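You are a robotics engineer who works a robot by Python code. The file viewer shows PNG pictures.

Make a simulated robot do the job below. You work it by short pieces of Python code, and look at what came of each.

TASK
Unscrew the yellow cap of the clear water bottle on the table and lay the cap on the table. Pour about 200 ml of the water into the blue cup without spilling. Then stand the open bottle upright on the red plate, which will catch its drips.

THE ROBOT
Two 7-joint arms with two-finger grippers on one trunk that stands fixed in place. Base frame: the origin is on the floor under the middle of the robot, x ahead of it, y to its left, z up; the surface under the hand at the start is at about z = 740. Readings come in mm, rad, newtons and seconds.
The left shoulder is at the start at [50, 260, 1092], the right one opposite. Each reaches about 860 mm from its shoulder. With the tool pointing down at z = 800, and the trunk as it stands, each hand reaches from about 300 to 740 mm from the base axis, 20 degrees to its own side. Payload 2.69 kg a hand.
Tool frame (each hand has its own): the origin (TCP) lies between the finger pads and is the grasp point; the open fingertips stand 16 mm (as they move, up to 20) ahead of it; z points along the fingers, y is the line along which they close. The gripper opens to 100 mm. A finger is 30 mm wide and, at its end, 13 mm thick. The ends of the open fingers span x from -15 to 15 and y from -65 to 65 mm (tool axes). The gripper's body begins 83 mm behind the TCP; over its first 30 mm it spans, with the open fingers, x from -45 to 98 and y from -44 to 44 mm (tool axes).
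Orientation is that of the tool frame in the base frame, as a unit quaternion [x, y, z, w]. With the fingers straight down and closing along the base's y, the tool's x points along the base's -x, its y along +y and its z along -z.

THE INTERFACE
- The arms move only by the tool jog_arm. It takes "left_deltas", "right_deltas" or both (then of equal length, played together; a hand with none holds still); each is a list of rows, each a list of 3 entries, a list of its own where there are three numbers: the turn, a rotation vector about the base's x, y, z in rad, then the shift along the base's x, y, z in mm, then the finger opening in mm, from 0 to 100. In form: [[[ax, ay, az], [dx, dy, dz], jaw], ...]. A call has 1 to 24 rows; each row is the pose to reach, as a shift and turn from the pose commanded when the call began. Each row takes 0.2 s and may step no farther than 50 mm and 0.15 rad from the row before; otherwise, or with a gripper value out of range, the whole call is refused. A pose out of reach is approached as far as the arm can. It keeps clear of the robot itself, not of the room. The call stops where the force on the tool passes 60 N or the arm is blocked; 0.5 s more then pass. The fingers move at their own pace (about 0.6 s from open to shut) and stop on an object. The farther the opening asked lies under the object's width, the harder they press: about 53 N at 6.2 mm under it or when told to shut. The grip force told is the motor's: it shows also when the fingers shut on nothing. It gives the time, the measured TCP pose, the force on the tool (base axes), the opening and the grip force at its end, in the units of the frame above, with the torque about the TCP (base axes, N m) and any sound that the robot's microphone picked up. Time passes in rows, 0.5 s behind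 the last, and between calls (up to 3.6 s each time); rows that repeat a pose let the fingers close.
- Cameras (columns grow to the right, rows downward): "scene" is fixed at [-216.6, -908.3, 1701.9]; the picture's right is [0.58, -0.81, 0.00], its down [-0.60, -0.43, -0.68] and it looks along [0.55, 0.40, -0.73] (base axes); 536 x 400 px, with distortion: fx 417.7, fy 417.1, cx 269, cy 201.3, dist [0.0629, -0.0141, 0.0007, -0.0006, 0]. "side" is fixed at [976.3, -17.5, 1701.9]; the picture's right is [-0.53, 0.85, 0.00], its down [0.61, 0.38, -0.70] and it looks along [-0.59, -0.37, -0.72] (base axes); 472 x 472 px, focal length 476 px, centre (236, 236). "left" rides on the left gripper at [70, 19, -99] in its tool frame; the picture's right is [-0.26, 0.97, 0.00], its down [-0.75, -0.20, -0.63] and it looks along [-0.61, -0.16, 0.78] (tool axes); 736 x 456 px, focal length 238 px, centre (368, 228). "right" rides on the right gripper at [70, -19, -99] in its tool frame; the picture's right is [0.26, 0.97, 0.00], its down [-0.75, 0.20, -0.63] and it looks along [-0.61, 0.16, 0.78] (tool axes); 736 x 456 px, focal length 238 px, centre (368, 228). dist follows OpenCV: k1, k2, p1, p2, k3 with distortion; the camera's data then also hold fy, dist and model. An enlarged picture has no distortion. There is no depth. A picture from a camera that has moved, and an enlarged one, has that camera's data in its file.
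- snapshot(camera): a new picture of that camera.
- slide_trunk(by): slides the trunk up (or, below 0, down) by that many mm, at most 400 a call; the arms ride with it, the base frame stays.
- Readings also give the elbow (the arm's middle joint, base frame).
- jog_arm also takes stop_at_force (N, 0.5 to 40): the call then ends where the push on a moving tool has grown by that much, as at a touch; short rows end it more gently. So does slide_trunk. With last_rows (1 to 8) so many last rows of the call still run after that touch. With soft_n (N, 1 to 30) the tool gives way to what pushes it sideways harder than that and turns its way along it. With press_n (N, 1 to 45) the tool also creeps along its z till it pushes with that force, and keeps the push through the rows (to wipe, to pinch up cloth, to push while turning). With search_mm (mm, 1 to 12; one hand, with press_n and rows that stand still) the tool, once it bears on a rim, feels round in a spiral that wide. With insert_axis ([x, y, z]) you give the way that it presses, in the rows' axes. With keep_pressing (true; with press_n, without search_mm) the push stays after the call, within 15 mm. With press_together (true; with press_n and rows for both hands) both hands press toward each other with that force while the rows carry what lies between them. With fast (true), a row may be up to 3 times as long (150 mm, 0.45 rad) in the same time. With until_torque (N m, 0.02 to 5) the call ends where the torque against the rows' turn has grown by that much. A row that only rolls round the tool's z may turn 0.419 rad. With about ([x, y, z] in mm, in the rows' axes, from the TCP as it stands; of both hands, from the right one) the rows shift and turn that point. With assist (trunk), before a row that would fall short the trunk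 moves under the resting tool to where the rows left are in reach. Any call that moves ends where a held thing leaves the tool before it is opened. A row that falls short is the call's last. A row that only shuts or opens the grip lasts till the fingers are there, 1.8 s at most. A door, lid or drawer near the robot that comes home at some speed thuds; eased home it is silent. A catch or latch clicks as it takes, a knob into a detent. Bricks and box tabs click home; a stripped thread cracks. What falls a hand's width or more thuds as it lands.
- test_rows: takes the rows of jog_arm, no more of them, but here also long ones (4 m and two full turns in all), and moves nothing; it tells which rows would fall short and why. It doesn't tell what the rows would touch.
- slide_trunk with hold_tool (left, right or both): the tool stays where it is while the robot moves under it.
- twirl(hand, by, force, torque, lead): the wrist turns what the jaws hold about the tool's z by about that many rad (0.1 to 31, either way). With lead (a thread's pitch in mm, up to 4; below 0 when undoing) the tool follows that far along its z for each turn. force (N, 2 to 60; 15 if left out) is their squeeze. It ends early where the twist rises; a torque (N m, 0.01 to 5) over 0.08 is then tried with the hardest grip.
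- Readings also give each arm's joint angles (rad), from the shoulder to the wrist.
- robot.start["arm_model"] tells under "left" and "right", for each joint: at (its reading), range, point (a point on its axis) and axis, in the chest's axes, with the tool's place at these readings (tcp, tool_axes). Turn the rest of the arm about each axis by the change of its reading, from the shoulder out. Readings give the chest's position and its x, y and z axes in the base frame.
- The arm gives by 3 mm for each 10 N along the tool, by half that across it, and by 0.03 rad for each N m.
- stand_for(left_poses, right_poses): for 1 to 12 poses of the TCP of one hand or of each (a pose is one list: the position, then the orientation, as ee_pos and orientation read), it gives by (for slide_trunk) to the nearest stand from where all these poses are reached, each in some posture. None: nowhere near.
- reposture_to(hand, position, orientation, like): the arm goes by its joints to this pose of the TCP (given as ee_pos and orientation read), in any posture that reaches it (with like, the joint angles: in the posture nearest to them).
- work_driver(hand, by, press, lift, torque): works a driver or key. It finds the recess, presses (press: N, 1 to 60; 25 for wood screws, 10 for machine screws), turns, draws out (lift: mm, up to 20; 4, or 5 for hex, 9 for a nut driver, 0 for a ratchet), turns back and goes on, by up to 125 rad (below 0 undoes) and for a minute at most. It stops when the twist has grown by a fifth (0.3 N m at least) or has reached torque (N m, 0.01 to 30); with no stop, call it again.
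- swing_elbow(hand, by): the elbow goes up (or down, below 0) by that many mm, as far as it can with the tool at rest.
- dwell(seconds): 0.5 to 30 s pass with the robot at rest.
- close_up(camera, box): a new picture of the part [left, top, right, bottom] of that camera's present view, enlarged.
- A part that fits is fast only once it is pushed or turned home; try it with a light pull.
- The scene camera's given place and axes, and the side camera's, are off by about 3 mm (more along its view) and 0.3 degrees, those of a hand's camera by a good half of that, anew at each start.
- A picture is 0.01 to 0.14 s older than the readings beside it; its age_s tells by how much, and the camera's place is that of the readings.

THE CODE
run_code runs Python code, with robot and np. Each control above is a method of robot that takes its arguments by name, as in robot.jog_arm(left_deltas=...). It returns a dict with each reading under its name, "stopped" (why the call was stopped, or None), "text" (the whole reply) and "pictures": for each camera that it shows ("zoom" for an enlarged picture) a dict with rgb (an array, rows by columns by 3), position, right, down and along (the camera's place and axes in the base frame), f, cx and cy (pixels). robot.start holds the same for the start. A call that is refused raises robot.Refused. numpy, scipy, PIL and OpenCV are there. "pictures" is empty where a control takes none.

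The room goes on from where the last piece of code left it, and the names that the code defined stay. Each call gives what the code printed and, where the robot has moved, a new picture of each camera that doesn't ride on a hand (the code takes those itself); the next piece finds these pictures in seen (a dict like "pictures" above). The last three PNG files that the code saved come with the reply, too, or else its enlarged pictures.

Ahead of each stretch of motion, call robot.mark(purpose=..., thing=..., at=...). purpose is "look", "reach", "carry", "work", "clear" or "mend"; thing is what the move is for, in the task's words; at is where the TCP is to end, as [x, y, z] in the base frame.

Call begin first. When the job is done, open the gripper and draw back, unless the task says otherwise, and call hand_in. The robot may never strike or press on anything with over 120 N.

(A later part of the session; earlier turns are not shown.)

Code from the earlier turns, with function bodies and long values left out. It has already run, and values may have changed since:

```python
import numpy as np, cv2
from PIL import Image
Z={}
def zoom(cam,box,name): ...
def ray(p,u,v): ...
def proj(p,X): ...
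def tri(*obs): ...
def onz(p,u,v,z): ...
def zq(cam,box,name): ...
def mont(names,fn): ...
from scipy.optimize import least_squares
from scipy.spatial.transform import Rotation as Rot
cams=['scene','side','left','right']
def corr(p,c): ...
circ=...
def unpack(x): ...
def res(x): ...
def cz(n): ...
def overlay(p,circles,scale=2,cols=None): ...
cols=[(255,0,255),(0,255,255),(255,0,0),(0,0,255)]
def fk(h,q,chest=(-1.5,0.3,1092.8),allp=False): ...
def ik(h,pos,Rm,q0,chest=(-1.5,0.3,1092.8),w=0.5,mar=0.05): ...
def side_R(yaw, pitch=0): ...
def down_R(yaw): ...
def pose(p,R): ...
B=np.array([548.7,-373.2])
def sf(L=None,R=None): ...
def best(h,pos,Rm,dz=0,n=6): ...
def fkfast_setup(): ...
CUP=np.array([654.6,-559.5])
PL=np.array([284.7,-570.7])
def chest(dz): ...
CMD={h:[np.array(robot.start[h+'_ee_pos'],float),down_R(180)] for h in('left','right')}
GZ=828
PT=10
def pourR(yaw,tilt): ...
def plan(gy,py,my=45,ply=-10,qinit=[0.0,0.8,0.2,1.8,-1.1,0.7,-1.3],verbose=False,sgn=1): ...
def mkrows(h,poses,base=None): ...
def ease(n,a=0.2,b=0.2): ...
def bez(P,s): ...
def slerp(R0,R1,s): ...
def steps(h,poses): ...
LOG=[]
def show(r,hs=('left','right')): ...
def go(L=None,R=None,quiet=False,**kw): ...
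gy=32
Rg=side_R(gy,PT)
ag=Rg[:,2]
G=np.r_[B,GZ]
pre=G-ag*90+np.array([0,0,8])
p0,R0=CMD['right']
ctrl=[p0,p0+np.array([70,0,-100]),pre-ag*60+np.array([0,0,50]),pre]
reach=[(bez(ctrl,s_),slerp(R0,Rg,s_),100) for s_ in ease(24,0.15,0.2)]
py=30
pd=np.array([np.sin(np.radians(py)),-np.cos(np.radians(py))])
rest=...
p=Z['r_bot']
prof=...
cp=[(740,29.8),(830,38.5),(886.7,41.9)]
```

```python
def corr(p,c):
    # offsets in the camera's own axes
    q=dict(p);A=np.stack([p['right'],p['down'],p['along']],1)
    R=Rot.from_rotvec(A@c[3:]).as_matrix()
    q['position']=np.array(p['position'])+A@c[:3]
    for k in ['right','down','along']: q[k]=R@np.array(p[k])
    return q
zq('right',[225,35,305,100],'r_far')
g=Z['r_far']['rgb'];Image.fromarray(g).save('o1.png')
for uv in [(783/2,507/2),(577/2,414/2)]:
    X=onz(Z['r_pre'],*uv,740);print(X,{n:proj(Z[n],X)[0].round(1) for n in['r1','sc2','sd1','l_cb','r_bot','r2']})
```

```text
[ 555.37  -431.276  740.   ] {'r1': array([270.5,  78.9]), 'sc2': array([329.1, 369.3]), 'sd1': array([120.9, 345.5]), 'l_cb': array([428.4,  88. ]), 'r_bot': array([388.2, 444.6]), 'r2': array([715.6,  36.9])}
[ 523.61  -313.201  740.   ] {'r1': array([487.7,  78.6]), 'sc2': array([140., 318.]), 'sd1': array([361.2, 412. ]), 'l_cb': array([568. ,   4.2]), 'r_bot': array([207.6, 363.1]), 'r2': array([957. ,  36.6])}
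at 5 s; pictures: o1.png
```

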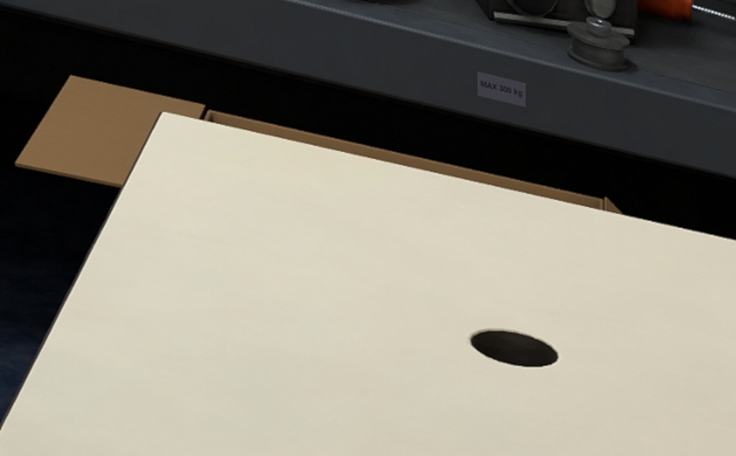

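```python
pts={'dot':[('r_dot',368,226),('l_dot',363.5,225),('sd3',232,243),('sc3',265,209.5)],
     'hole':[('r_hole',370.5,228),('l_hole',185,231.5),('r_far',514.5,348)],
     'cap':[('sd_cap',235,134),('sc4',273,87),('r3',357,345)],
     'corner':[('l_hole',676,156),('r_far',162,112)],
     'sp1':[('r_bot',389,444.3),('r1',268,81),('sc2',337.3,358.7),('sd1',117.3,337.3)],
     'sp2':[('r_bot',208.7,364.3),('r1',487,78),('sc2',146.3,307.3),('sd1',360,402)]}
circ['rim']=circ['rim'][:4]+[('r_cup',[(359,38),(372,29),(475,62),(600,131),(674,210),(655,219),(550,189),(450,131),(385,77)])]
circ['base']=circ['base'][:4]+[('r_cup',[(182,431),(150,424),(128,411)])]
names=list(pts)
grp=lambda im: 'right2' if im in('r_far','r_bot','r_cup','r_pre') else Z[im]['cam']
def unpack(x):
    C={c:x[6*i:6*i+6] for i,c in enumerate(cams)};d=x[24:30];C['right2']=C['right']+d;y=x[30:]
    return C,{n:y[3*i:3*i+3] for i,n in enumerate(names)},y[3*len(names):],d
def res(x):
    C,P,cu,d=unpack(x);r=[]
    for c in cams:
        s=(2.5,0.004) if c in('scene','side') else (1.4,0.003)
        r+=list(C[c][:3]/s[0])+list(C[c][3:]/s[1])
    r+=list(d[:3]/0.7)+list(d[3:]/0.002)
    for n,ob in pts.items():
        for im,u,v in ob:
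            o,dd=ray(corr(Z[im],C[grp(im)]),u,v)
            r+=list(np.cross(P[n]-o,dd)/0.4)
    for n in('hole','corner','sp1','sp2'): r.append((P[n][2]-cu[5])/0.3)
    for n,(z,R) in dict(rim=(cu[2],cu[3]),base=(cu[5]+1,cu[4])).items():
        for im,l in circ[n]:
            p=corr(Z[im],C[grp(im)])
            for u,v in l:
                X=onz(p,u,v,z); r.append((np.hypot(X[0]-cu[0],X[1]-cu[1])-R)/(2.0 if im=='r_cup' else 0.8))
    r.append((cu[5]-740)/3)
    return np.array(r)
x0=np.r_[np.zeros(30),283,-569,745,742,-73,740,547,-375,956,749,82,740,555,-431,740,523,-313,740,653,-561,886,41,30,740]
s=least_squares(res,x0,x_scale='jac',loss='soft_l1')
C,P,cu,d=unpack(s.x)
def cz(n): return corr(Z[n],C[grp(n)])
print(C,P,cu,s.cost,len(s.fun),sep='\n')
```

```text
{'scene': array([-0.918,  1.081,  0.072, -0.004, -0.002, -0.001]), 'side': array([ 1.415,  1.314,  1.733, -0.004, -0.   ,  0.002]), 'left': array([-0.229,  0.48 ,  1.74 ,  0.   ,  0.001,  0.001]), 'right': array([ 0.917, -0.784, -4.128, -0.002, -0.001,  0.001]), 'right2': array([ 1.032, -0.932, -3.833, -0.003, -0.002, -0.   ])}
{'dot': array([ 282.971, -570.773,  743.487]), 'hole': array([742.169, -73.344, 739.388]), 'cap': array([ 546.915, -373.653,  955.045]), 'corner': array([752.95 ,  83.606, 739.372]), 'sp1': array([ 556.736, -432.158,  739.381]), 'sp2': array([ 523.63 , -313.062,  739.381])}
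[ 652.606 -560.144  887.073   42.035   29.659  739.388]
25.382556908746345
147
at 5 s; pictures: none, as the robot has not moved
```

```python
B=np.array([547.2,-373.6]);CUP=np.array([652.6,-560.1]);PL=np.array([283.0,-570.8]);TZ=739.4
G=np.r_[B,GZ];JB=59
p0,R0=CMD['right']
ss=ease(7,0.25,0.45)
app=[(p0+(G-p0)*s_,Rg,100-20*s_) for s_ in ss]+[(G,Rg,JB)]*3
print(steps('right',app))
rest=[(G,Rg),(np.array([520,-330,865.]),side_R(35,PT)),(np.array([470,-140,860.]),side_R(45,PT)),(np.r_[CUP-pd*140,GZ+40],side_R(py,PT)),(np.r_[CUP-pd*125,915],pourR(py,88)),(np.r_[CUP-pd*140,GZ+50],side_R(py,PT)),(np.array([400,-520,880.]),side_R(10,PT)),(np.r_[PL,GZ+4],side_R(-10,PT)),(np.r_[PL,GZ+30]-side_R(-10,PT)[:,2]*70,side_R(-10,PT))]
tx=robot.test_rows(right_deltas=mkrows('right',[(p,R,100) for p,R in rest]))['text'];print(tx)
if tx.startswith('every'):
    robot.mark(purpose='reach',thing='clear water bottle',at=[float(a) for a in G])
    r=go(R=app)
    p=robot.snapshot(camera='right')['pictures']['right'];p['cam']='right';Z['r_gr']=p
    Image.fromarray(p['rgb']).save('o1.png')
```

```text
[19.845  0.   ]
right hand would fall short: row 9 (row 9: joint 2, 7 at its end (1 is at the shoulder); short by 10.0 mm and 0.017 rad; another posture of the arm reaches the last pose; with assist the robot looks for a place from which the rows are in reach)
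at 5 s; pictures: scene, side
```

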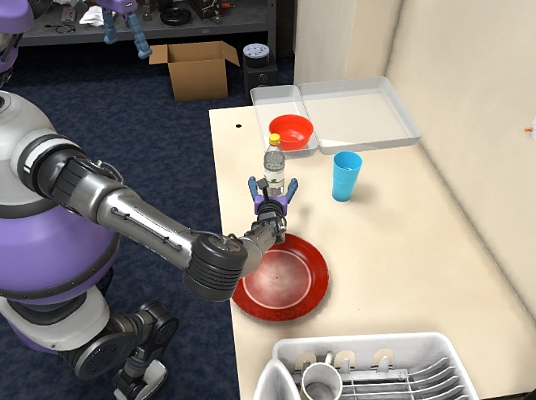

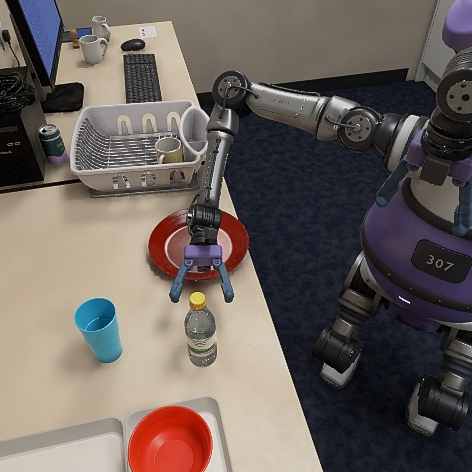

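```python
for ply,up,bk in [(-10,70,55),(0,70,55),(10,40,70),(0,30,70),(-25,40,70)]:
    rr=rest[:-2]+[(np.r_[PL,GZ+4],side_R(ply,PT)),(np.r_[PL,GZ+up]-side_R(ply,PT)[:,2]*bk,side_R(ply,PT))]
    print(ply,up,bk,robot.test_rows(right_deltas=mkrows('right',[(p,R,100) for p,R in rr]))['text'][:130])
robot.mark(purpose='reach',thing='clear water bottle',at=[float(a) for a in G])
r=go(R=app)
p=robot.snapshot(camera='right')['pictures']['right'];p['cam']='right';Z['r_gr']=p
Image.fromarray(p['rgb']).save('o1.png')
```

```text
-10 70 55 right hand would fall short: row 9 (row 9: joint 2, 7 at its end (1 is at the shoulder); short by 12.0 mm and 0.017 rad; another p
0 70 55 every row is in reach
10 40 70 every row is in reach
0 30 70 every row is in reach
-25 40 70 right hand would fall short: row 8 (row 8: joint 2 at its end (1 is at the shoulder); short by 60.0 mm and 0.279 rad; another post
t 8.0 stopped None chest [0.5, 0.1, 1093.1]
left pos [372.5, -59.6, 1206.5] F [0.0, -0.6, -0.2] M [0.01, 0.0, 0.0] w 99.9 g 0.1 
   q [2.11, -0.051, -1.222, 1.232, -1.121, 2.009, -1.66] elb [326.7, 225.3, 1267.9] err [0. 0. 0.] [-0. -0.  0.]
right pos [547.9, -373.2, 829.8] F [-0.7, 0.8, -0.2] M [0.01, -0.03, 0.02] w 60.6 g 13.5 
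   q [0.67, 1.335, -1.229, 1.714, 0.86, 0.349, -2.77] elb [115.7, -575.2, 1023.4] err [0.7 0.4 1.8] [0.001 0.001 0.   ]
["right joints allow a turn about the tool's z of: [5.934, -1.92]"]
at 8 s; pictures: scene, side, o1.png
```

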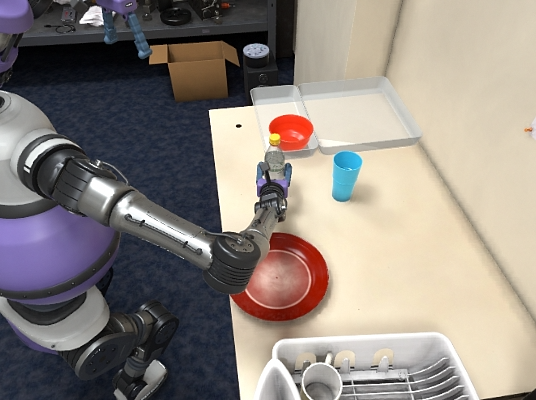

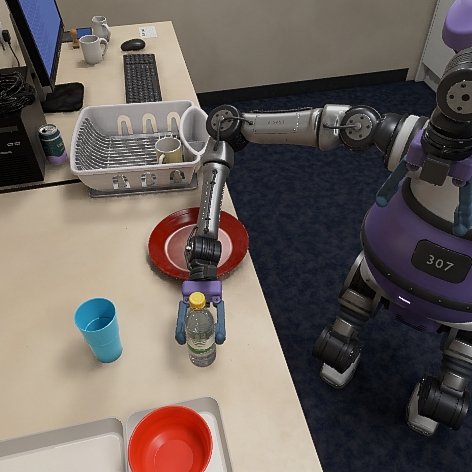

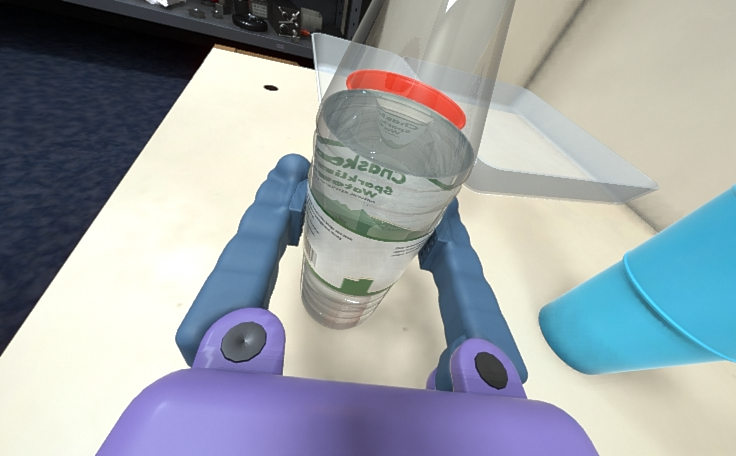

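```python
JB=54
pG=np.array(r['right_ee_pos']);RG=Rot.from_quat(r['right_orientation']).as_matrix()
capT=RG.T@(np.array([*B,955.0])-pG);axT=RG.T@np.array([0,0,1.]);baseT=RG.T@(np.array([*B,TZ])-pG)
print(capT,axT,baseT)
M=np.array([462,-135,858.]);Rm=side_R(44,PT)
capM=M+Rm@capT;print(capM)
p0,R0=CMD['right'];l0,L0=CMD['left']
ss=ease(14,0.3,0.35)
ctrl=[p0,p0+np.array([0,0,55]),M+np.array([30,-90,5]),M]
Rr=[(p0,R0,JB)]*2+[(bez(ctrl,s_),slerp(R0,Rm,s_),JB) for s_ in ss]
H=capM+np.array([0,0,55])
sl=ease(16,0.3,0.35)
Ll=[(bez([l0,l0+np.array([50,-40,-50]),H+np.array([0,0,40]),H],s_),L0,100-45*s_) for s_ in sl]
print(steps('right',Rr),steps('left',Ll))
tx=robot.test_rows(left_deltas=mkrows('left',Ll),right_deltas=mkrows('right',Rr))['text'];print(tx)
if tx.startswith('every'):
    robot.mark(purpose='carry',thing='clear water bottle',at=[float(a) for a in M])
    r=go(L=Ll,R=Rr)
    for h in('left','right'):
        p=robot.snapshot(camera=h)['pictures'][h];p['cam']=h;Z[h+'_mid']=p
        Image.fromarray(p['rgb']).save(h+'.png')
```

```text
[123.153  -0.229 -22.56 ] [ 0.985 -0.002 -0.174] [-89.163   0.11   14.923]
[ 461.242 -135.413  983.2  ]
[35.783  0.022] [22.583  0.   ]
every row is in reach
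t 11.5 stopped None chest [0.4, 0.2, 1093.4]
left pos [460.2, -134.7, 1037.7] F [-0.2, -0.7, -0.7] M [0.02, 0.03, 0.02] w 56.0 g 0.5 
   q [1.958, -0.241, -1.628, 1.002, -1.169, 1.646, -1.895] elb [344.5, 162.1, 1210.2] err [-1.   0.7 -0.5] [-0.004  0.002  0.   ]
right pos [462.5, -135.1, 857.9] F [0.4, 0.1, -4.0] M [0.0, -0.02, 0.02] w 59.1 g 33.3 
   q [0.166, 0.904, -0.661, 2.192, 0.379, -0.271, -2.719] elb [100.6, -513.8, 884.3] err [ 0.5 -0.1 -0.1] [ 0.001 -0.002 -0.003]
["left joints allow a turn about the tool's z of: [1.047, -4.538]", "right joints allow a turn about the tool's z of: [4.014, -2.269]"]
at 12 s; pictures: scene, side, left.png, right.png
```

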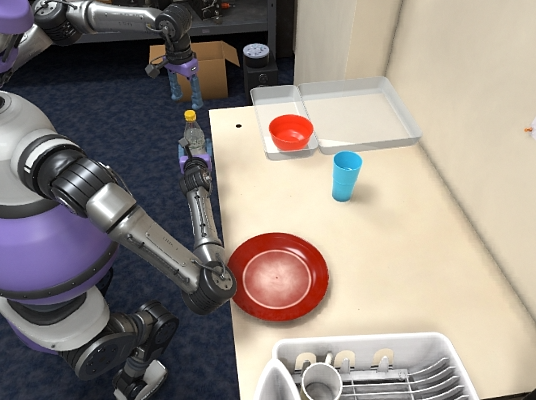

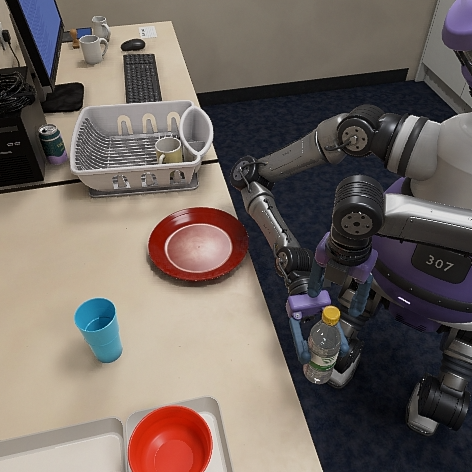

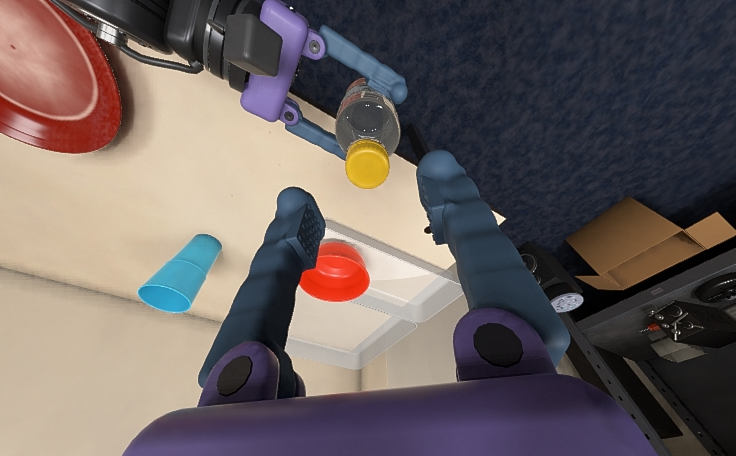

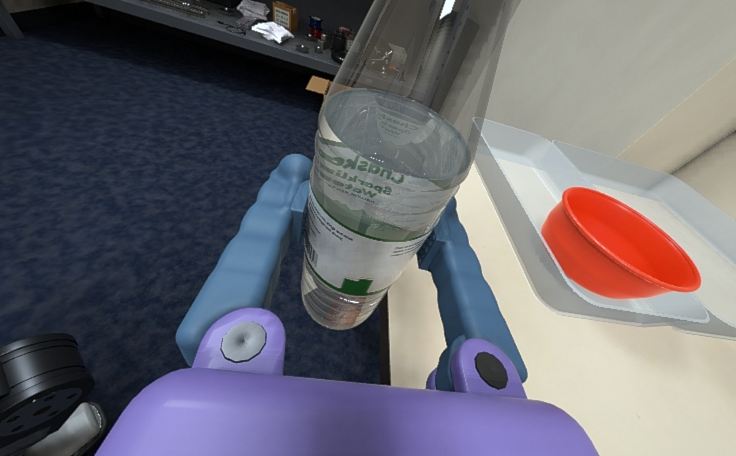

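```python
zq('left',[270,110,480,290],'l_cap');zq('side',[300,270,365,335],'sd_cap2');zq('scene',[160,85,225,140],'sc_cap2')
rl=robot.dwell(seconds=3);print({k:rl[k] for k in rl if 'force' in k or 'moment' in k});print(rl['text'])
pL=np.array(rl['left_ee_pos']);RL=Rot.from_quat(rl['left_orientation']).as_matrix()
pR=np.array(rl['right_ee_pos']);RR=Rot.from_quat(rl['right_orientation']).as_matrix()
cm=pR+RR@capT;print(cm)
cs=[(cm[0],cm[1],cm[2]-0.5,14),(cm[0],cm[1],cm[2]-13,15.3),(cm[0],cm[1],cm[2]-20,16.4)]
Image.fromarray(overlay(cz('l_cap'),cs,2,cols)).save('o1.png')
a=overlay(cz('sd_cap2'),cs,2,cols);b=overlay(cz('sc_cap2'),cs,2,cols)
Image.fromarray(a).save('o2.png');Image.fromarray(b).save('o3.png')
```

```text
{'left_ft_force': [-0.2, -0.7, 0.3], 'left_mean force': [-0.15, -0.19, 0.07], 'left_moment': [0.01, 0.01, -0.03], 'left_grip_force': 0.1, 'right_ft_force': [0.3, 1.3, -4.8], 'right_mean force': [-0.01, -0.01, -4.12], 'right_moment': [0.05, 0.02, -0.02], 'right_grip_force': 33.4}
time_s: 14.5
left_ee_pos: [460.2, -134.6, 1037.8]
left_orientation: [0.0, 1.0, -0.002, -0.001]
left_ft_force: [-0.2, -0.7, 0.3]
left_mean force: [-0.15, -0.19, 0.07]
left_moment: [0.01, 0.01, -0.03]
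left_gripper_width: 56.0
left_grip_force: 0.1
left_joint angles: [1.958, -0.239, -1.628, 1.002, -1.169, 1.646, -1.895]
left_elbow: [344.5, 162.1, 1210.2]
right_ee_pos: [462.5, -135.4, 857.6]
right_orientation: [0.71, 0.287, 0.597, -0.241]
right_ft_force: [0.3, 1.3, -4.8]
right_mean force: [-0.01, -0.01, -4.12]
right_moment: [0.05, 0.02, -0.02]
right_gripper_width: 59.1
right_grip_force: 33.4
right_joint angles: [0.166, 0.904, -0.661, 2.19, 0.38, -0.271, -2.721]
right_elbow: [100.6, -513.8, 884.3]
trunk travel left (down, up): [-150.0, 173.0]
chest position: [0.5, 0.2, 1093.4]
chest axes: [[1.0, 0.0, -0.0003], [0.0, 1.0, 0.0001], [0.0003, -0.0001, 1.0]]
[ 461.535 -135.934  982.798]
at 15 s; pictures: scene, side, o1.png, o2.png, o3.png
```

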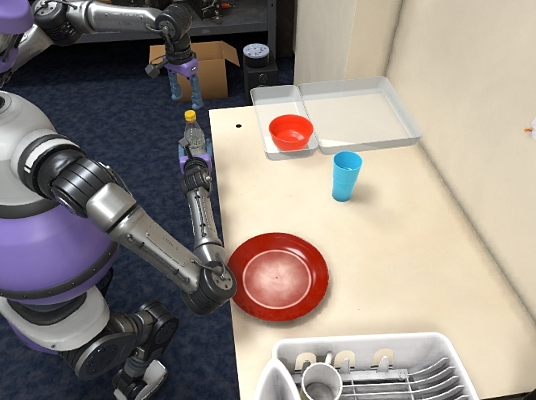

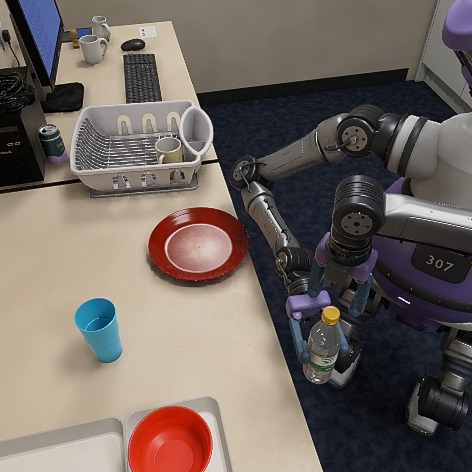

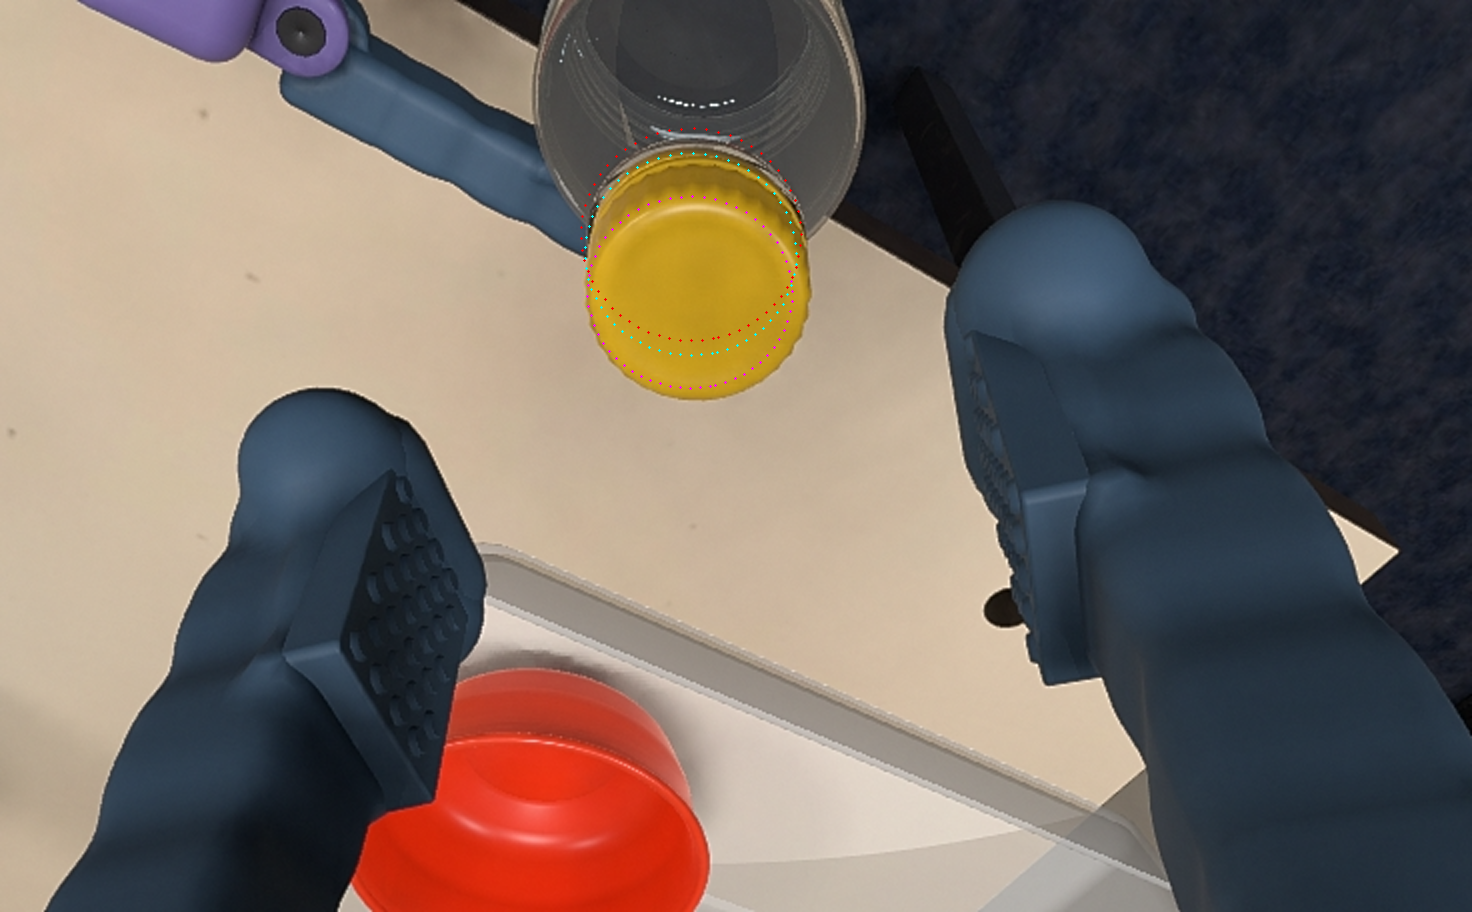

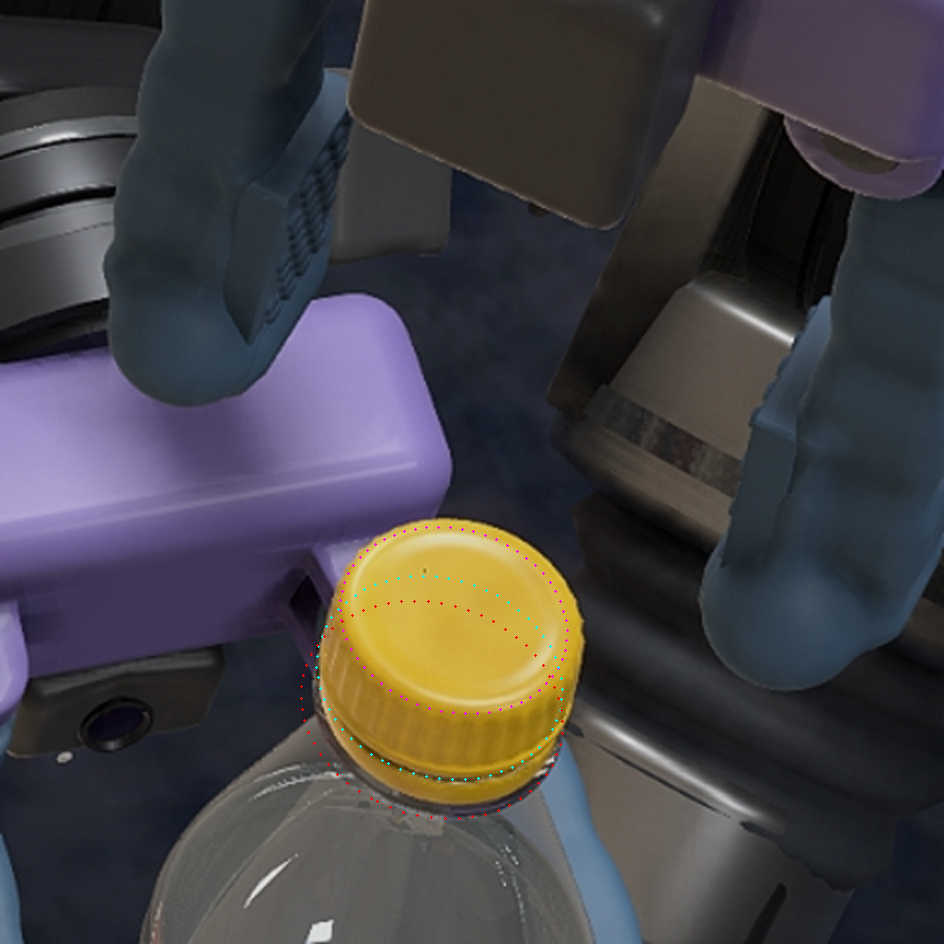

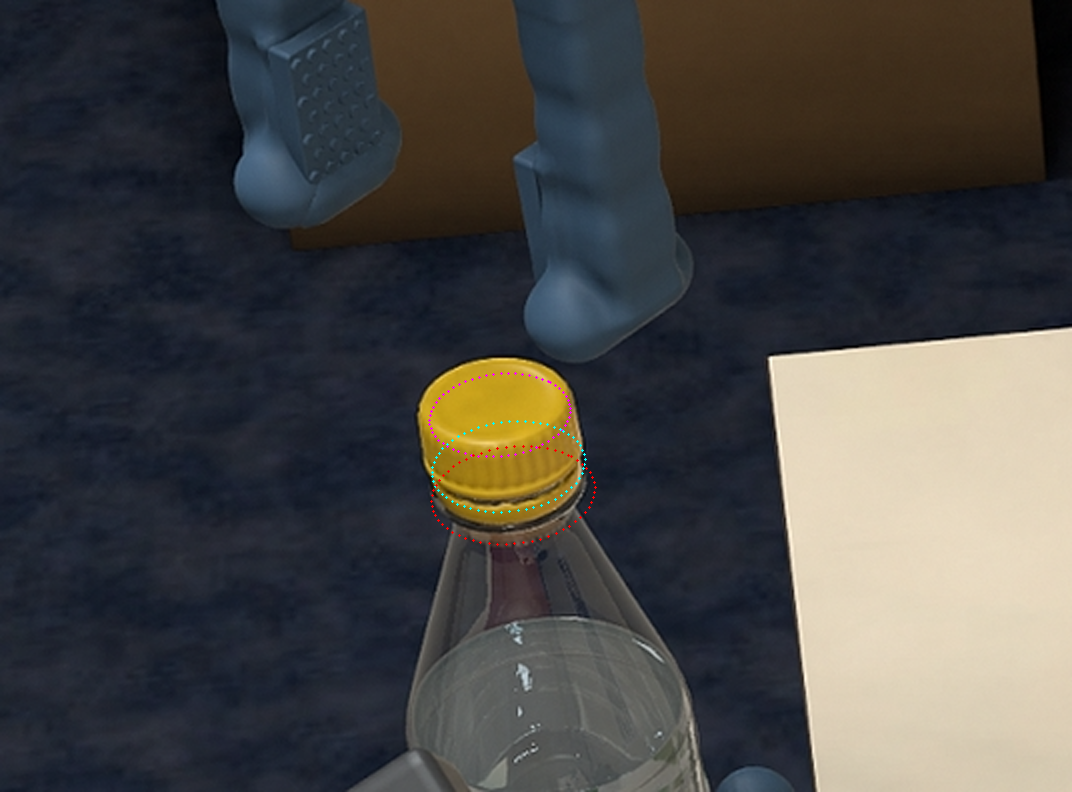

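```python
def T2(*o): return tri(*[(cz(n),u/2,v/2) for n,u,v in o])
cap3,e=T2(('l_cap',697,295),('sd_cap2',452,617),('sc_cap2',495,402));print('cap',cap3,e,RL.T@(cap3-pL))
for n,o in {'+y cam root':[('l_cap',1023,488),('sc_cap2',289,59)],'+y cam tip':[('l_cap',972,333),('sc_cap2',308,182)],
 '+y far root':[('l_cap',1045,685),('sc_cap2',364,9),('sd_cap2',751,428)],'-y cam root':[('l_cap',342,648),('sc_cap2',514,158)],
 '-y far root':[('l_cap',432,802),('sd_cap2',283,202)],'-y far tip':[('l_cap',468,618),('sd_cap2',252,340)],
 'tip -y cam ball':[('l_cap',318,462),('sc_cap2',572,313)],'tip +y cam ball':[('l_cap',1055,295),('sc_cap2',277,183)]}.items():
    X,e=T2(*o);print(n,RL.T@(X-pL),e)
```

```text
cap [ 461.716 -135.15   983.887] [0.94, 0.96, 0.78] [-1.624 -0.334 53.912]
+y cam root [  9.605  29.464 -19.767] [0.46, 0.46]
+y cam tip [ 9.511 30.304  7.628] [0.02, 0.02]
+y far root [-12.205  29.533 -19.622] [0.2, 0.65, 0.6]
-y cam root [  9.053 -29.229 -20.181] [0.04, 0.04]
-y far root [-11.783 -29.866 -20.019] [0.18, 0.18]
-y far tip [-11.385 -30.281   7.536] [0.19, 0.19]
tip -y cam ball [ 10.254 -39.017  10.396] [0.66, 0.66]
tip +y cam ball [ 9.809 39.024 10.933] [0.17, 0.17]
at 15 s; pictures: none, as the robot has not moved
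```

```python
l0,L0=CMD['left']
Tc=np.array([461.5,-135.4,983.4])
robot.mark(purpose='reach',thing='yellow cap',at=[float(a) for a in Tc])
Ll=[(l0+(Tc-l0)*s_,L0,55-13*s_) for s_ in ease(6,0.3,0.5)]
r=go(L=Ll)
zq('left',[270,130,480,310],'l_cap2');zq('scene',[160,85,225,140],'sc_cap3');zq('side',[300,280,365,345],'sd_cap3')
```

```text
t 16.6 stopped None chest [-0.5, 0.1, 1093.0]
left pos [461.1, -135.8, 983.2] F [-0.5, -1.0, -0.5] M [-0.03, 0.0, -0.01] w 41.7 g 0.1 
   q [1.89, -0.225, -1.703, 1.08, -1.197, 1.541, -1.862] elb [353.8, 163.6, 1189.6] err [-0.4 -0.4 -0.2] [-0.002  0.002  0.   ]
right pos [462.5, -135.5, 857.6] F [-0.8, 0.3, -3.9] M [-0.02, -0.01, -0.01] w 59.1 g 33.6 
   q [0.164, 0.904, -0.661, 2.19, 0.38, -0.269, -2.721] elb [101.3, -510.7, 883.0] err [ 0.5 -0.5 -0.4] [ 0.001 -0.002 -0.003]
["left joints allow a turn about the tool's z of: [1.047, -4.538]"]
at 17 s; pictures: scene, side, 145_zoom.png, 146_zoom.png, 147_zoom.png
```

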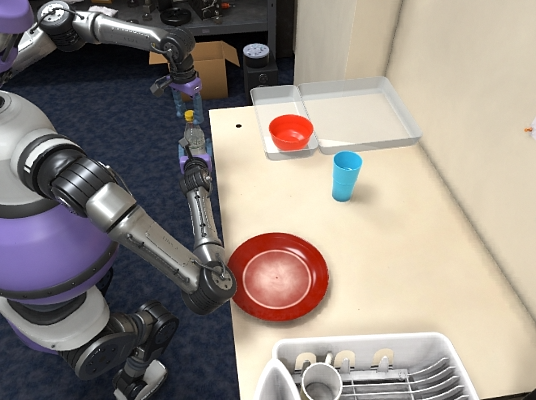

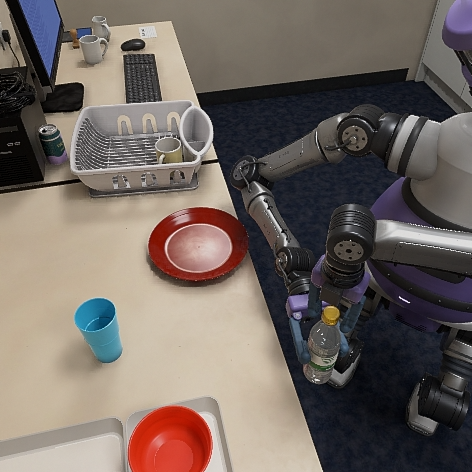

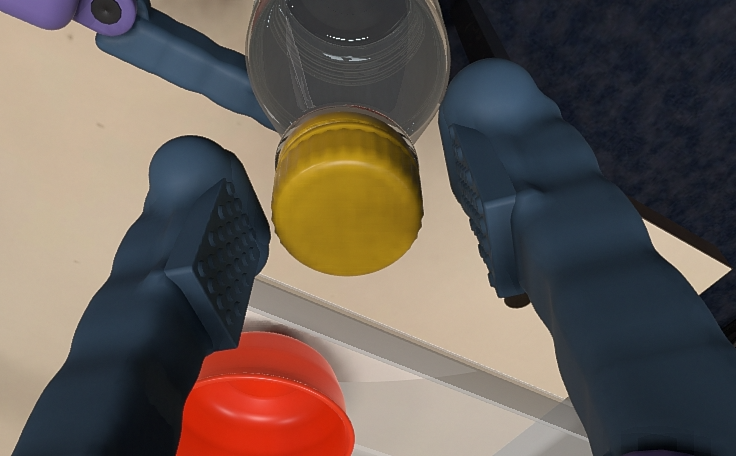

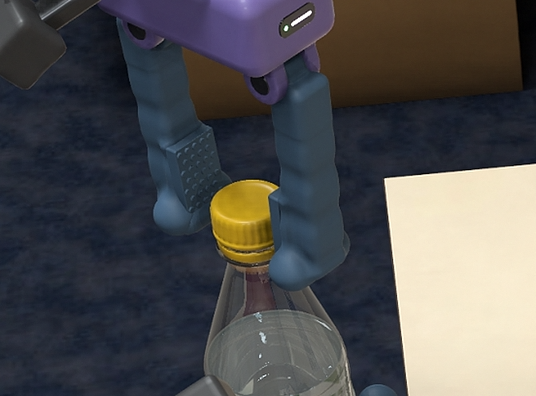

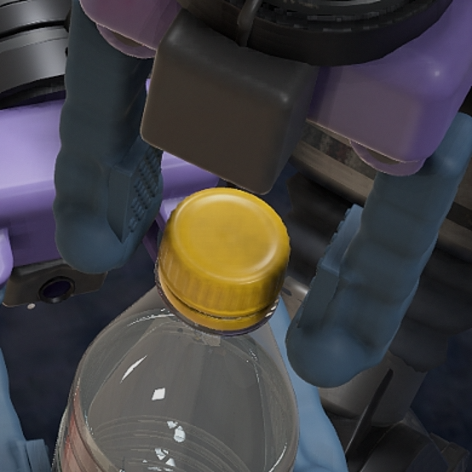

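```python
robot.mark(purpose='work',thing='yellow cap',at=[461.5,-135.4,989.0])
r=robot.twirl(hand='left',by=-16,force=30,torque=2.0,lead=-3.0);LOG.append(r)
print(r['text'])
zq('left',[270,130,480,310],'l_cap2');zq('scene',[160,85,225,140],'sc_cap3');zq('side',[300,280,365,345],'sd_cap3')
```

```text
time_s: 38.2
left_ee_pos: [461.8, -134.1, 988.6]
left_orientation: [0.867, 0.498, -0.002, 0.003]
left_ft_force: [0.1, 0.1, 0.5]
left_moment: [0.01, -0.03, 0.0]
left_gripper_width: 26.4
left_grip_force: 52.8
left_joint angles: [2.086, -0.269, -1.977, 1.084, -0.862, 1.375, 2.218]
left_elbow: [328.1, 155.9, 1244.5]
right_ee_pos: [462.4, -136.0, 857.9]
right_orientation: [0.71, 0.287, 0.597, -0.24]
right_ft_force: [0.7, -1.0, -3.8]
right_moment: [0.03, -0.05, 0.02]
right_gripper_width: 59.1
right_grip_force: 30.0
right_joint angles: [0.166, 0.902, -0.665, 2.189, 0.377, -0.264, -2.723]
right_elbow: [102.9, -511.5, 887.7]
trunk travel left (down, up): [-152.0, 170.0]
chest position: [-0.6, 0.6, 1092.8]
chest axes: [[1.0, 0.0, -0.0003], [0.0, 1.0, 0.0001], [0.0003, -0.0001, 1.0]]
fingers rolled: -7.33
strokes: 4
stopped: it has come off its thread and is still held
at 38 s; pictures: scene, side, 150_zoom.png, 151_zoom.png, 152_zoom.png
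```

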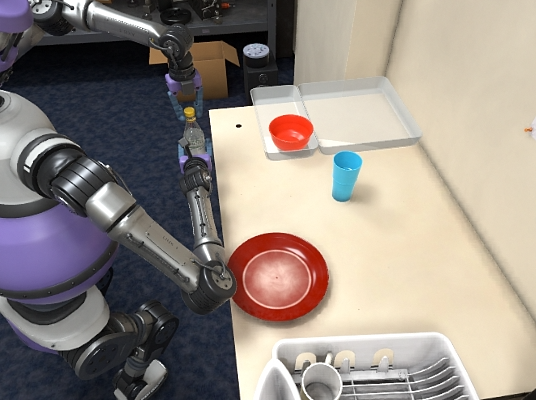

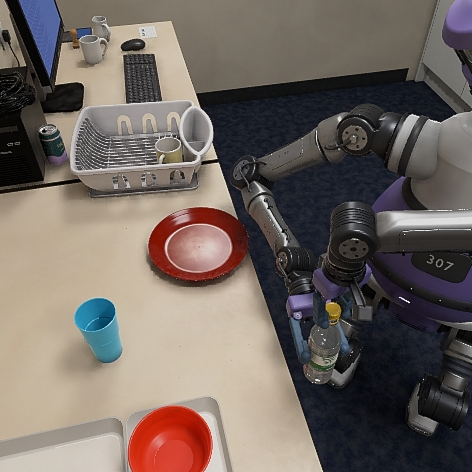

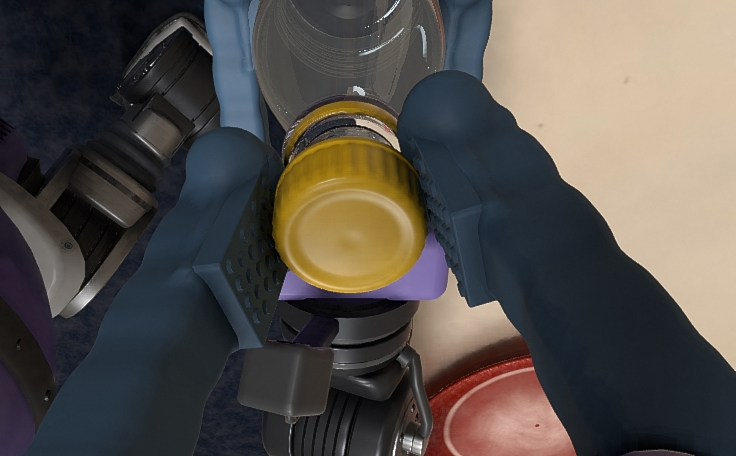

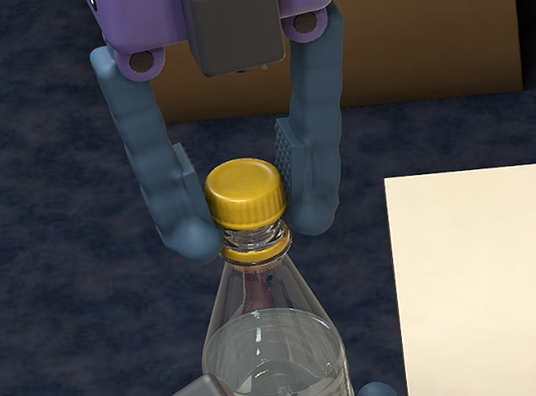

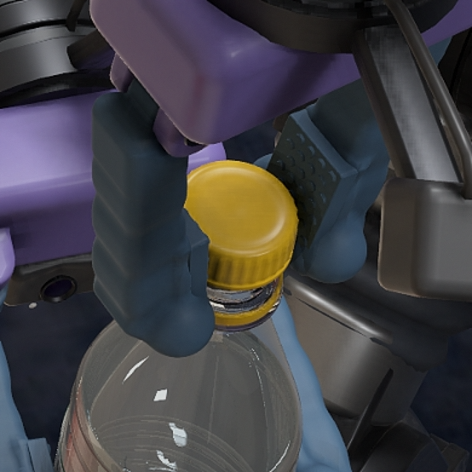

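```python
pL=np.array(r['left_ee_pos']);RL=Rot.from_quat(r['left_orientation']).as_matrix()
X,e=tri((cz('l_cap2'),351,236),(cz('sc_cap3'),245,178),(cz('sd_cap3'),238,206));capL=RL.T@(X-pL);print('cap top in left tool',capL,e)
CMD['left']=[pL,RL]
E1=onz(cz('left0'),300,135,TZ);E2=P['corner'];ed=(E2-E1)[:2]/np.linalg.norm((E2-E1)[:2]);en=np.array([ed[1],-ed[0]]);print(E1,E2,en)
LAY=np.array([588,-163.]);print('inside edge',(LAY-E1[:2])@en)
TL=20;Rl=side_R(-38,90-TL)
zlay=TZ+22.2+2.0
Pl=np.r_[LAY,zlay]
PP=np.r_[CUP-pd*136,872.];Rpp=side_R(py,PT)
p0,R0=CMD['right']
n=24
Ll=[(pL+np.array([0,0,d_]),RL,0) for d_ in(5,16,28)]
top=pL+np.array([0,0,28])
ss=ease(21,0.2,0.4);sr=np.r_[ease(16,0.2,0.3),np.ones(5)]
Ll+=[(bez([top,top+np.array([40,0,30]),Pl+np.array([-15,12,150]),Pl],a),slerp(RL,Rl,b),0) for a,b in zip(ss,sr)]
Rr=[(p0,R0,JB)]*3+[(bez([p0,p0+np.array([10,-100,5]),PP+np.array([-50,80,0]),PP],a),slerp(R0,Rpp,a),JB) for a in np.r_[ease(17,0.25,0.4),np.ones(4)]]
print(steps('left',Ll),steps('right',Rr))
def segd(a0,a1,b0,b1):
    t=np.linspace(0,1,40)[:,None];A=a0+(a1-a0)*t;Bq=b0+(b1-b0)*t
    return np.linalg.norm(A[:,None]-Bq[None],axis=2).min()
for (pl,RLk,_),(pr,RRk,_) in list(zip(Ll,Rr))[2:16]:
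    print(pl.round(),pr.round(),round(segd(pl+RLk[:,2]*20,pl-RLk[:,2]*205,pr+RRk@baseT,pr+RRk@capT)),round(segd(pl+RLk[:,2]*20,pl-RLk[:,2]*205,pr,pr-RRk[:,2]*205)))
print(robot.test_rows(left_deltas=mkrows('left',Ll),right_deltas=mkrows('right',Rr))['text'])
```

```text
cap top in left tool [-0.782  0.246 -7.039] [0.74, 0.73, 0.45]
[ 436.839 -238.095  739.4  ] [752.95   83.606 739.372] [ 0.713 -0.701]
inside edge 55.18654504036876
[27.156  0.144] [30.903  0.021]
[ 462. -134. 1017.] [ 462. -135.  858.] 13 137
[ 463. -134. 1017.] [ 462. -138.  858.] 15 138
[ 466. -134. 1019.] [ 463. -147.  859.] 21 140
[ 471. -134. 1021.] [ 466. -163.  859.] 34 144
[ 479. -135. 1020.] [ 471. -186.  861.] 55 149
[ 488. -136. 1016.] [ 478. -214.  862.] 80 156
[ 499. -137. 1009.] [ 488. -243.  864.] 107 164
[ 509. -139.  998.] [ 498. -272.  866.] 133 174
[ 519. -141.  983.] [ 510. -300.  867.] 159 186
[ 530. -143.  966.] [ 523. -328.  869.] 184 200
[ 540. -145.  946.] [ 536. -355.  870.] 209 216
[ 549. -148.  924.] [ 549. -380.  871.] 230 233
[ 558. -150.  900.] [ 560. -401.  871.] 247 247
[ 567. -153.  874.] [ 569. -416.  872.] 260 260
every row is in reach
at 38 s; pictures: scene, side
```

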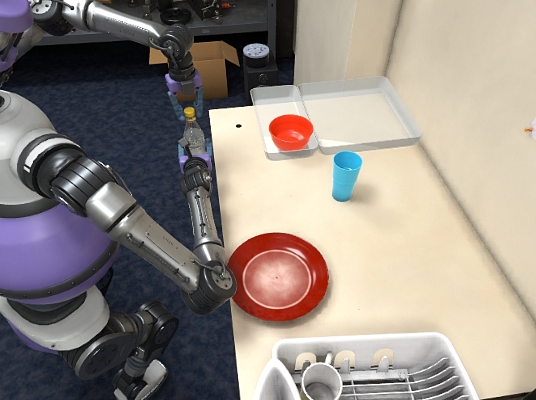

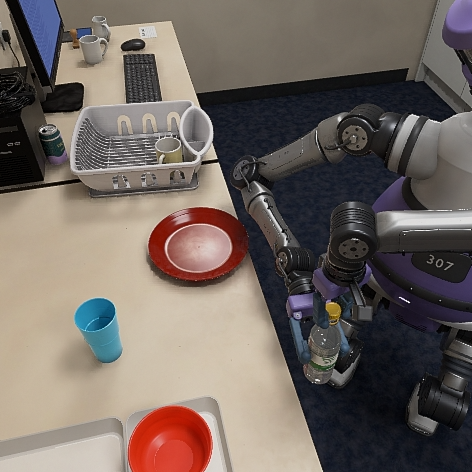

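```python
robot.mark(purpose='carry',thing='yellow cap',at=[float(a) for a in Pl])
r=go(L=Ll,R=Rr)
zq('left',[230,100,520,340],'l_lay');zq('scene',[205,110,285,170],'sc_lay');zq('side',[230,350,330,450],'sd_lay')
```

```text
t 43.3 stopped None chest [1.3, -0.1, 1096.3]
left pos [590.6, -162.6, 765.4] F [0.2, -0.7, -0.5] M [-0.02, 0.01, -0.02] w 26.4 g 53.3 
   q [1.473, -0.372, -2.051, 0.641, -1.391, 0.908, 0.382] elb [350.1, 124.0, 1058.8] err [2.6 0.4 1.8] [-0.002  0.003  0.   ]
right pos [584.2, -442.2, 872.7] F [0.4, 0.9, -4.0] M [-0.03, 0.01, -0.01] w 59.1 g 30.2 
   q [0.499, 1.312, -0.846, 1.541, 0.169, 0.372, -2.056] elb [110.4, -574.6, 1014.4] err [-0.4  0.1  0.7] [ 0.002 -0.004 -0.005]
["left joints allow a turn about the tool's z of: [3.316, -2.618]", "right joints allow a turn about the tool's z of: [5.585, -1.92]"]
at 43 s; pictures: scene, side, 157_zoom.png, 158_zoom.png, 159_zoom.png
```

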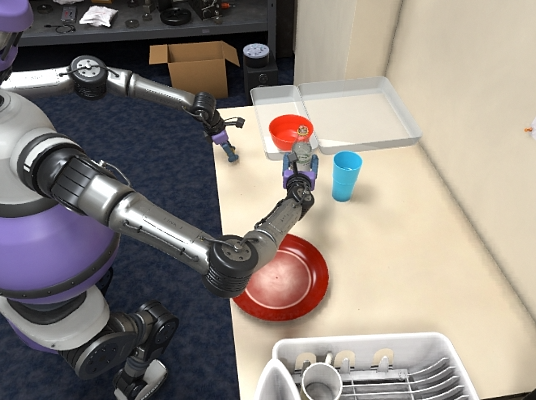

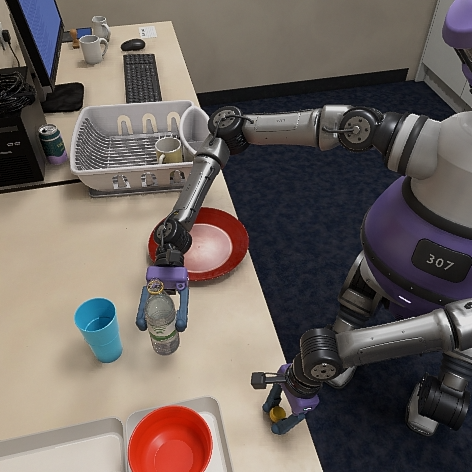

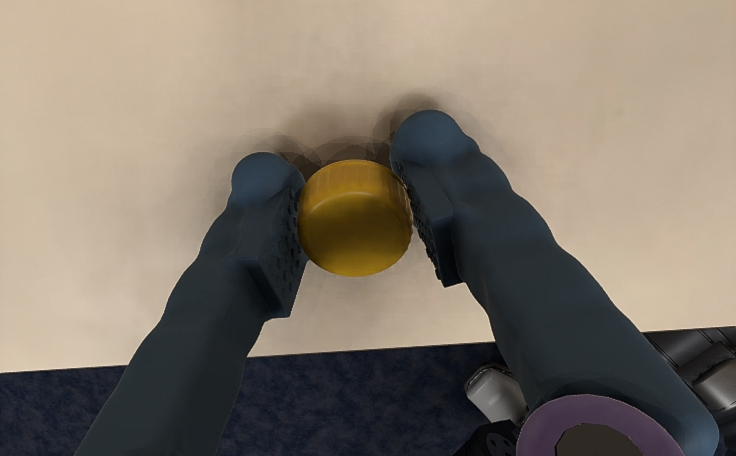

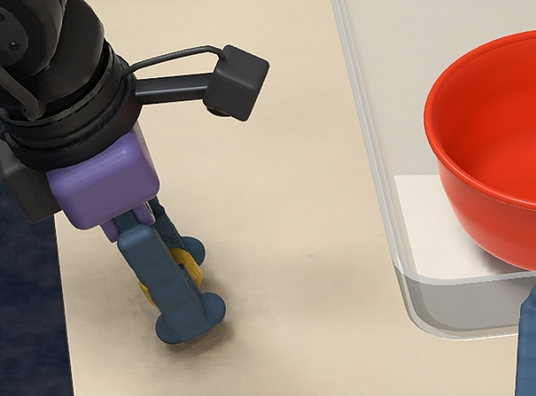

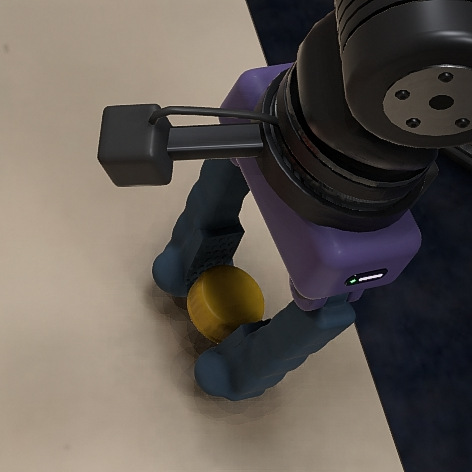

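```python
l0,L0=CMD['left']
robot.mark(purpose='carry',thing='yellow cap',at=[float(a) for a in l0+np.array([0,0,-3])])
r=go(L=[(l0+np.array([0,0,-d_]),L0,0) for d_ in (1.5,3,4.5)],stop_at_force=2.5)
l0,L0=CMD['left']
robot.mark(purpose='clear',thing='yellow cap',at=[float(a) for a in l0])
r=go(L=[(l0,L0,36),(l0,L0,44)])
zq('left',[230,100,520,340],'l_lay');zq('scene',[205,110,285,170],'sc_lay');zq('side',[230,350,330,450],'sd_lay')
```

```text
t 44.7 stopped stopped in row 3 (left hand): the force on the tool changed by as much as was asked; the commanded pose now lies on the row's line, as far along as the tool got chest [1.2, -0.1, 1096.3]
left pos [588.4, -162.6, 760.1] F [-0.5, 1.6, 0.9] M [0.03, 0.03, -0.01] w 26.4 g 52.7 
   q [1.461, -0.379, -2.053, 0.621, -1.391, 0.906, 0.372] elb [344.9, 119.1, 1054.3] err [0. 0. 0.] [0. 0. 0.]
right pos [584.1, -442.1, 872.6] F [-0.6, -0.4, -4.1] M [0.0, 0.02, 0.0] w 59.1 g 29.9 
   q [0.499, 1.312, -0.846, 1.541, 0.169, 0.372, -2.056] elb [110.4, -574.6, 1014.4] err [-0.5  0.2  0.6] [ 0.002 -0.004 -0.005]
["left joints allow a turn about the tool's z of: [3.316, -2.618]", "stopped in row 3 (left hand): the force on the tool changed by as much as was asked; the commanded pose now lies on the row's line, as far along as the tool got"]
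t 45.6 stopped None chest [1.2, -0.1, 1096.3]
left pos [587.9, -162.7, 760.7] F [-0.8, -0.3, 1.7] M [0.04, -0.01, 0.02] w 43.5 g 0.1 
   q [1.464, -0.379, -2.053, 0.625, -1.393, 0.909, 0.377] elb [346.3, 122.5, 1051.2] err [-0.5 -0.1  0.6] [ 0.002 -0.     0.001]
right pos [584.1, -442.1, 872.7] F [0.0, 0.3, -3.0] M [0.01, -0.01, -0.01] w 59.1 g 30.1 
   q [0.499, 1.312, -0.846, 1.541, 0.169, 0.372, -2.056] elb [110.4, -574.6, 1014.4] err [-0.5  0.2  0.7] [ 0.002 -0.004 -0.005]
["left joints allow a turn about the tool's z of: [3.316, -2.618]"]
at 46 s; pictures: scene, side, 163_zoom.png, 164_zoom.png, 165_zoom.png
```

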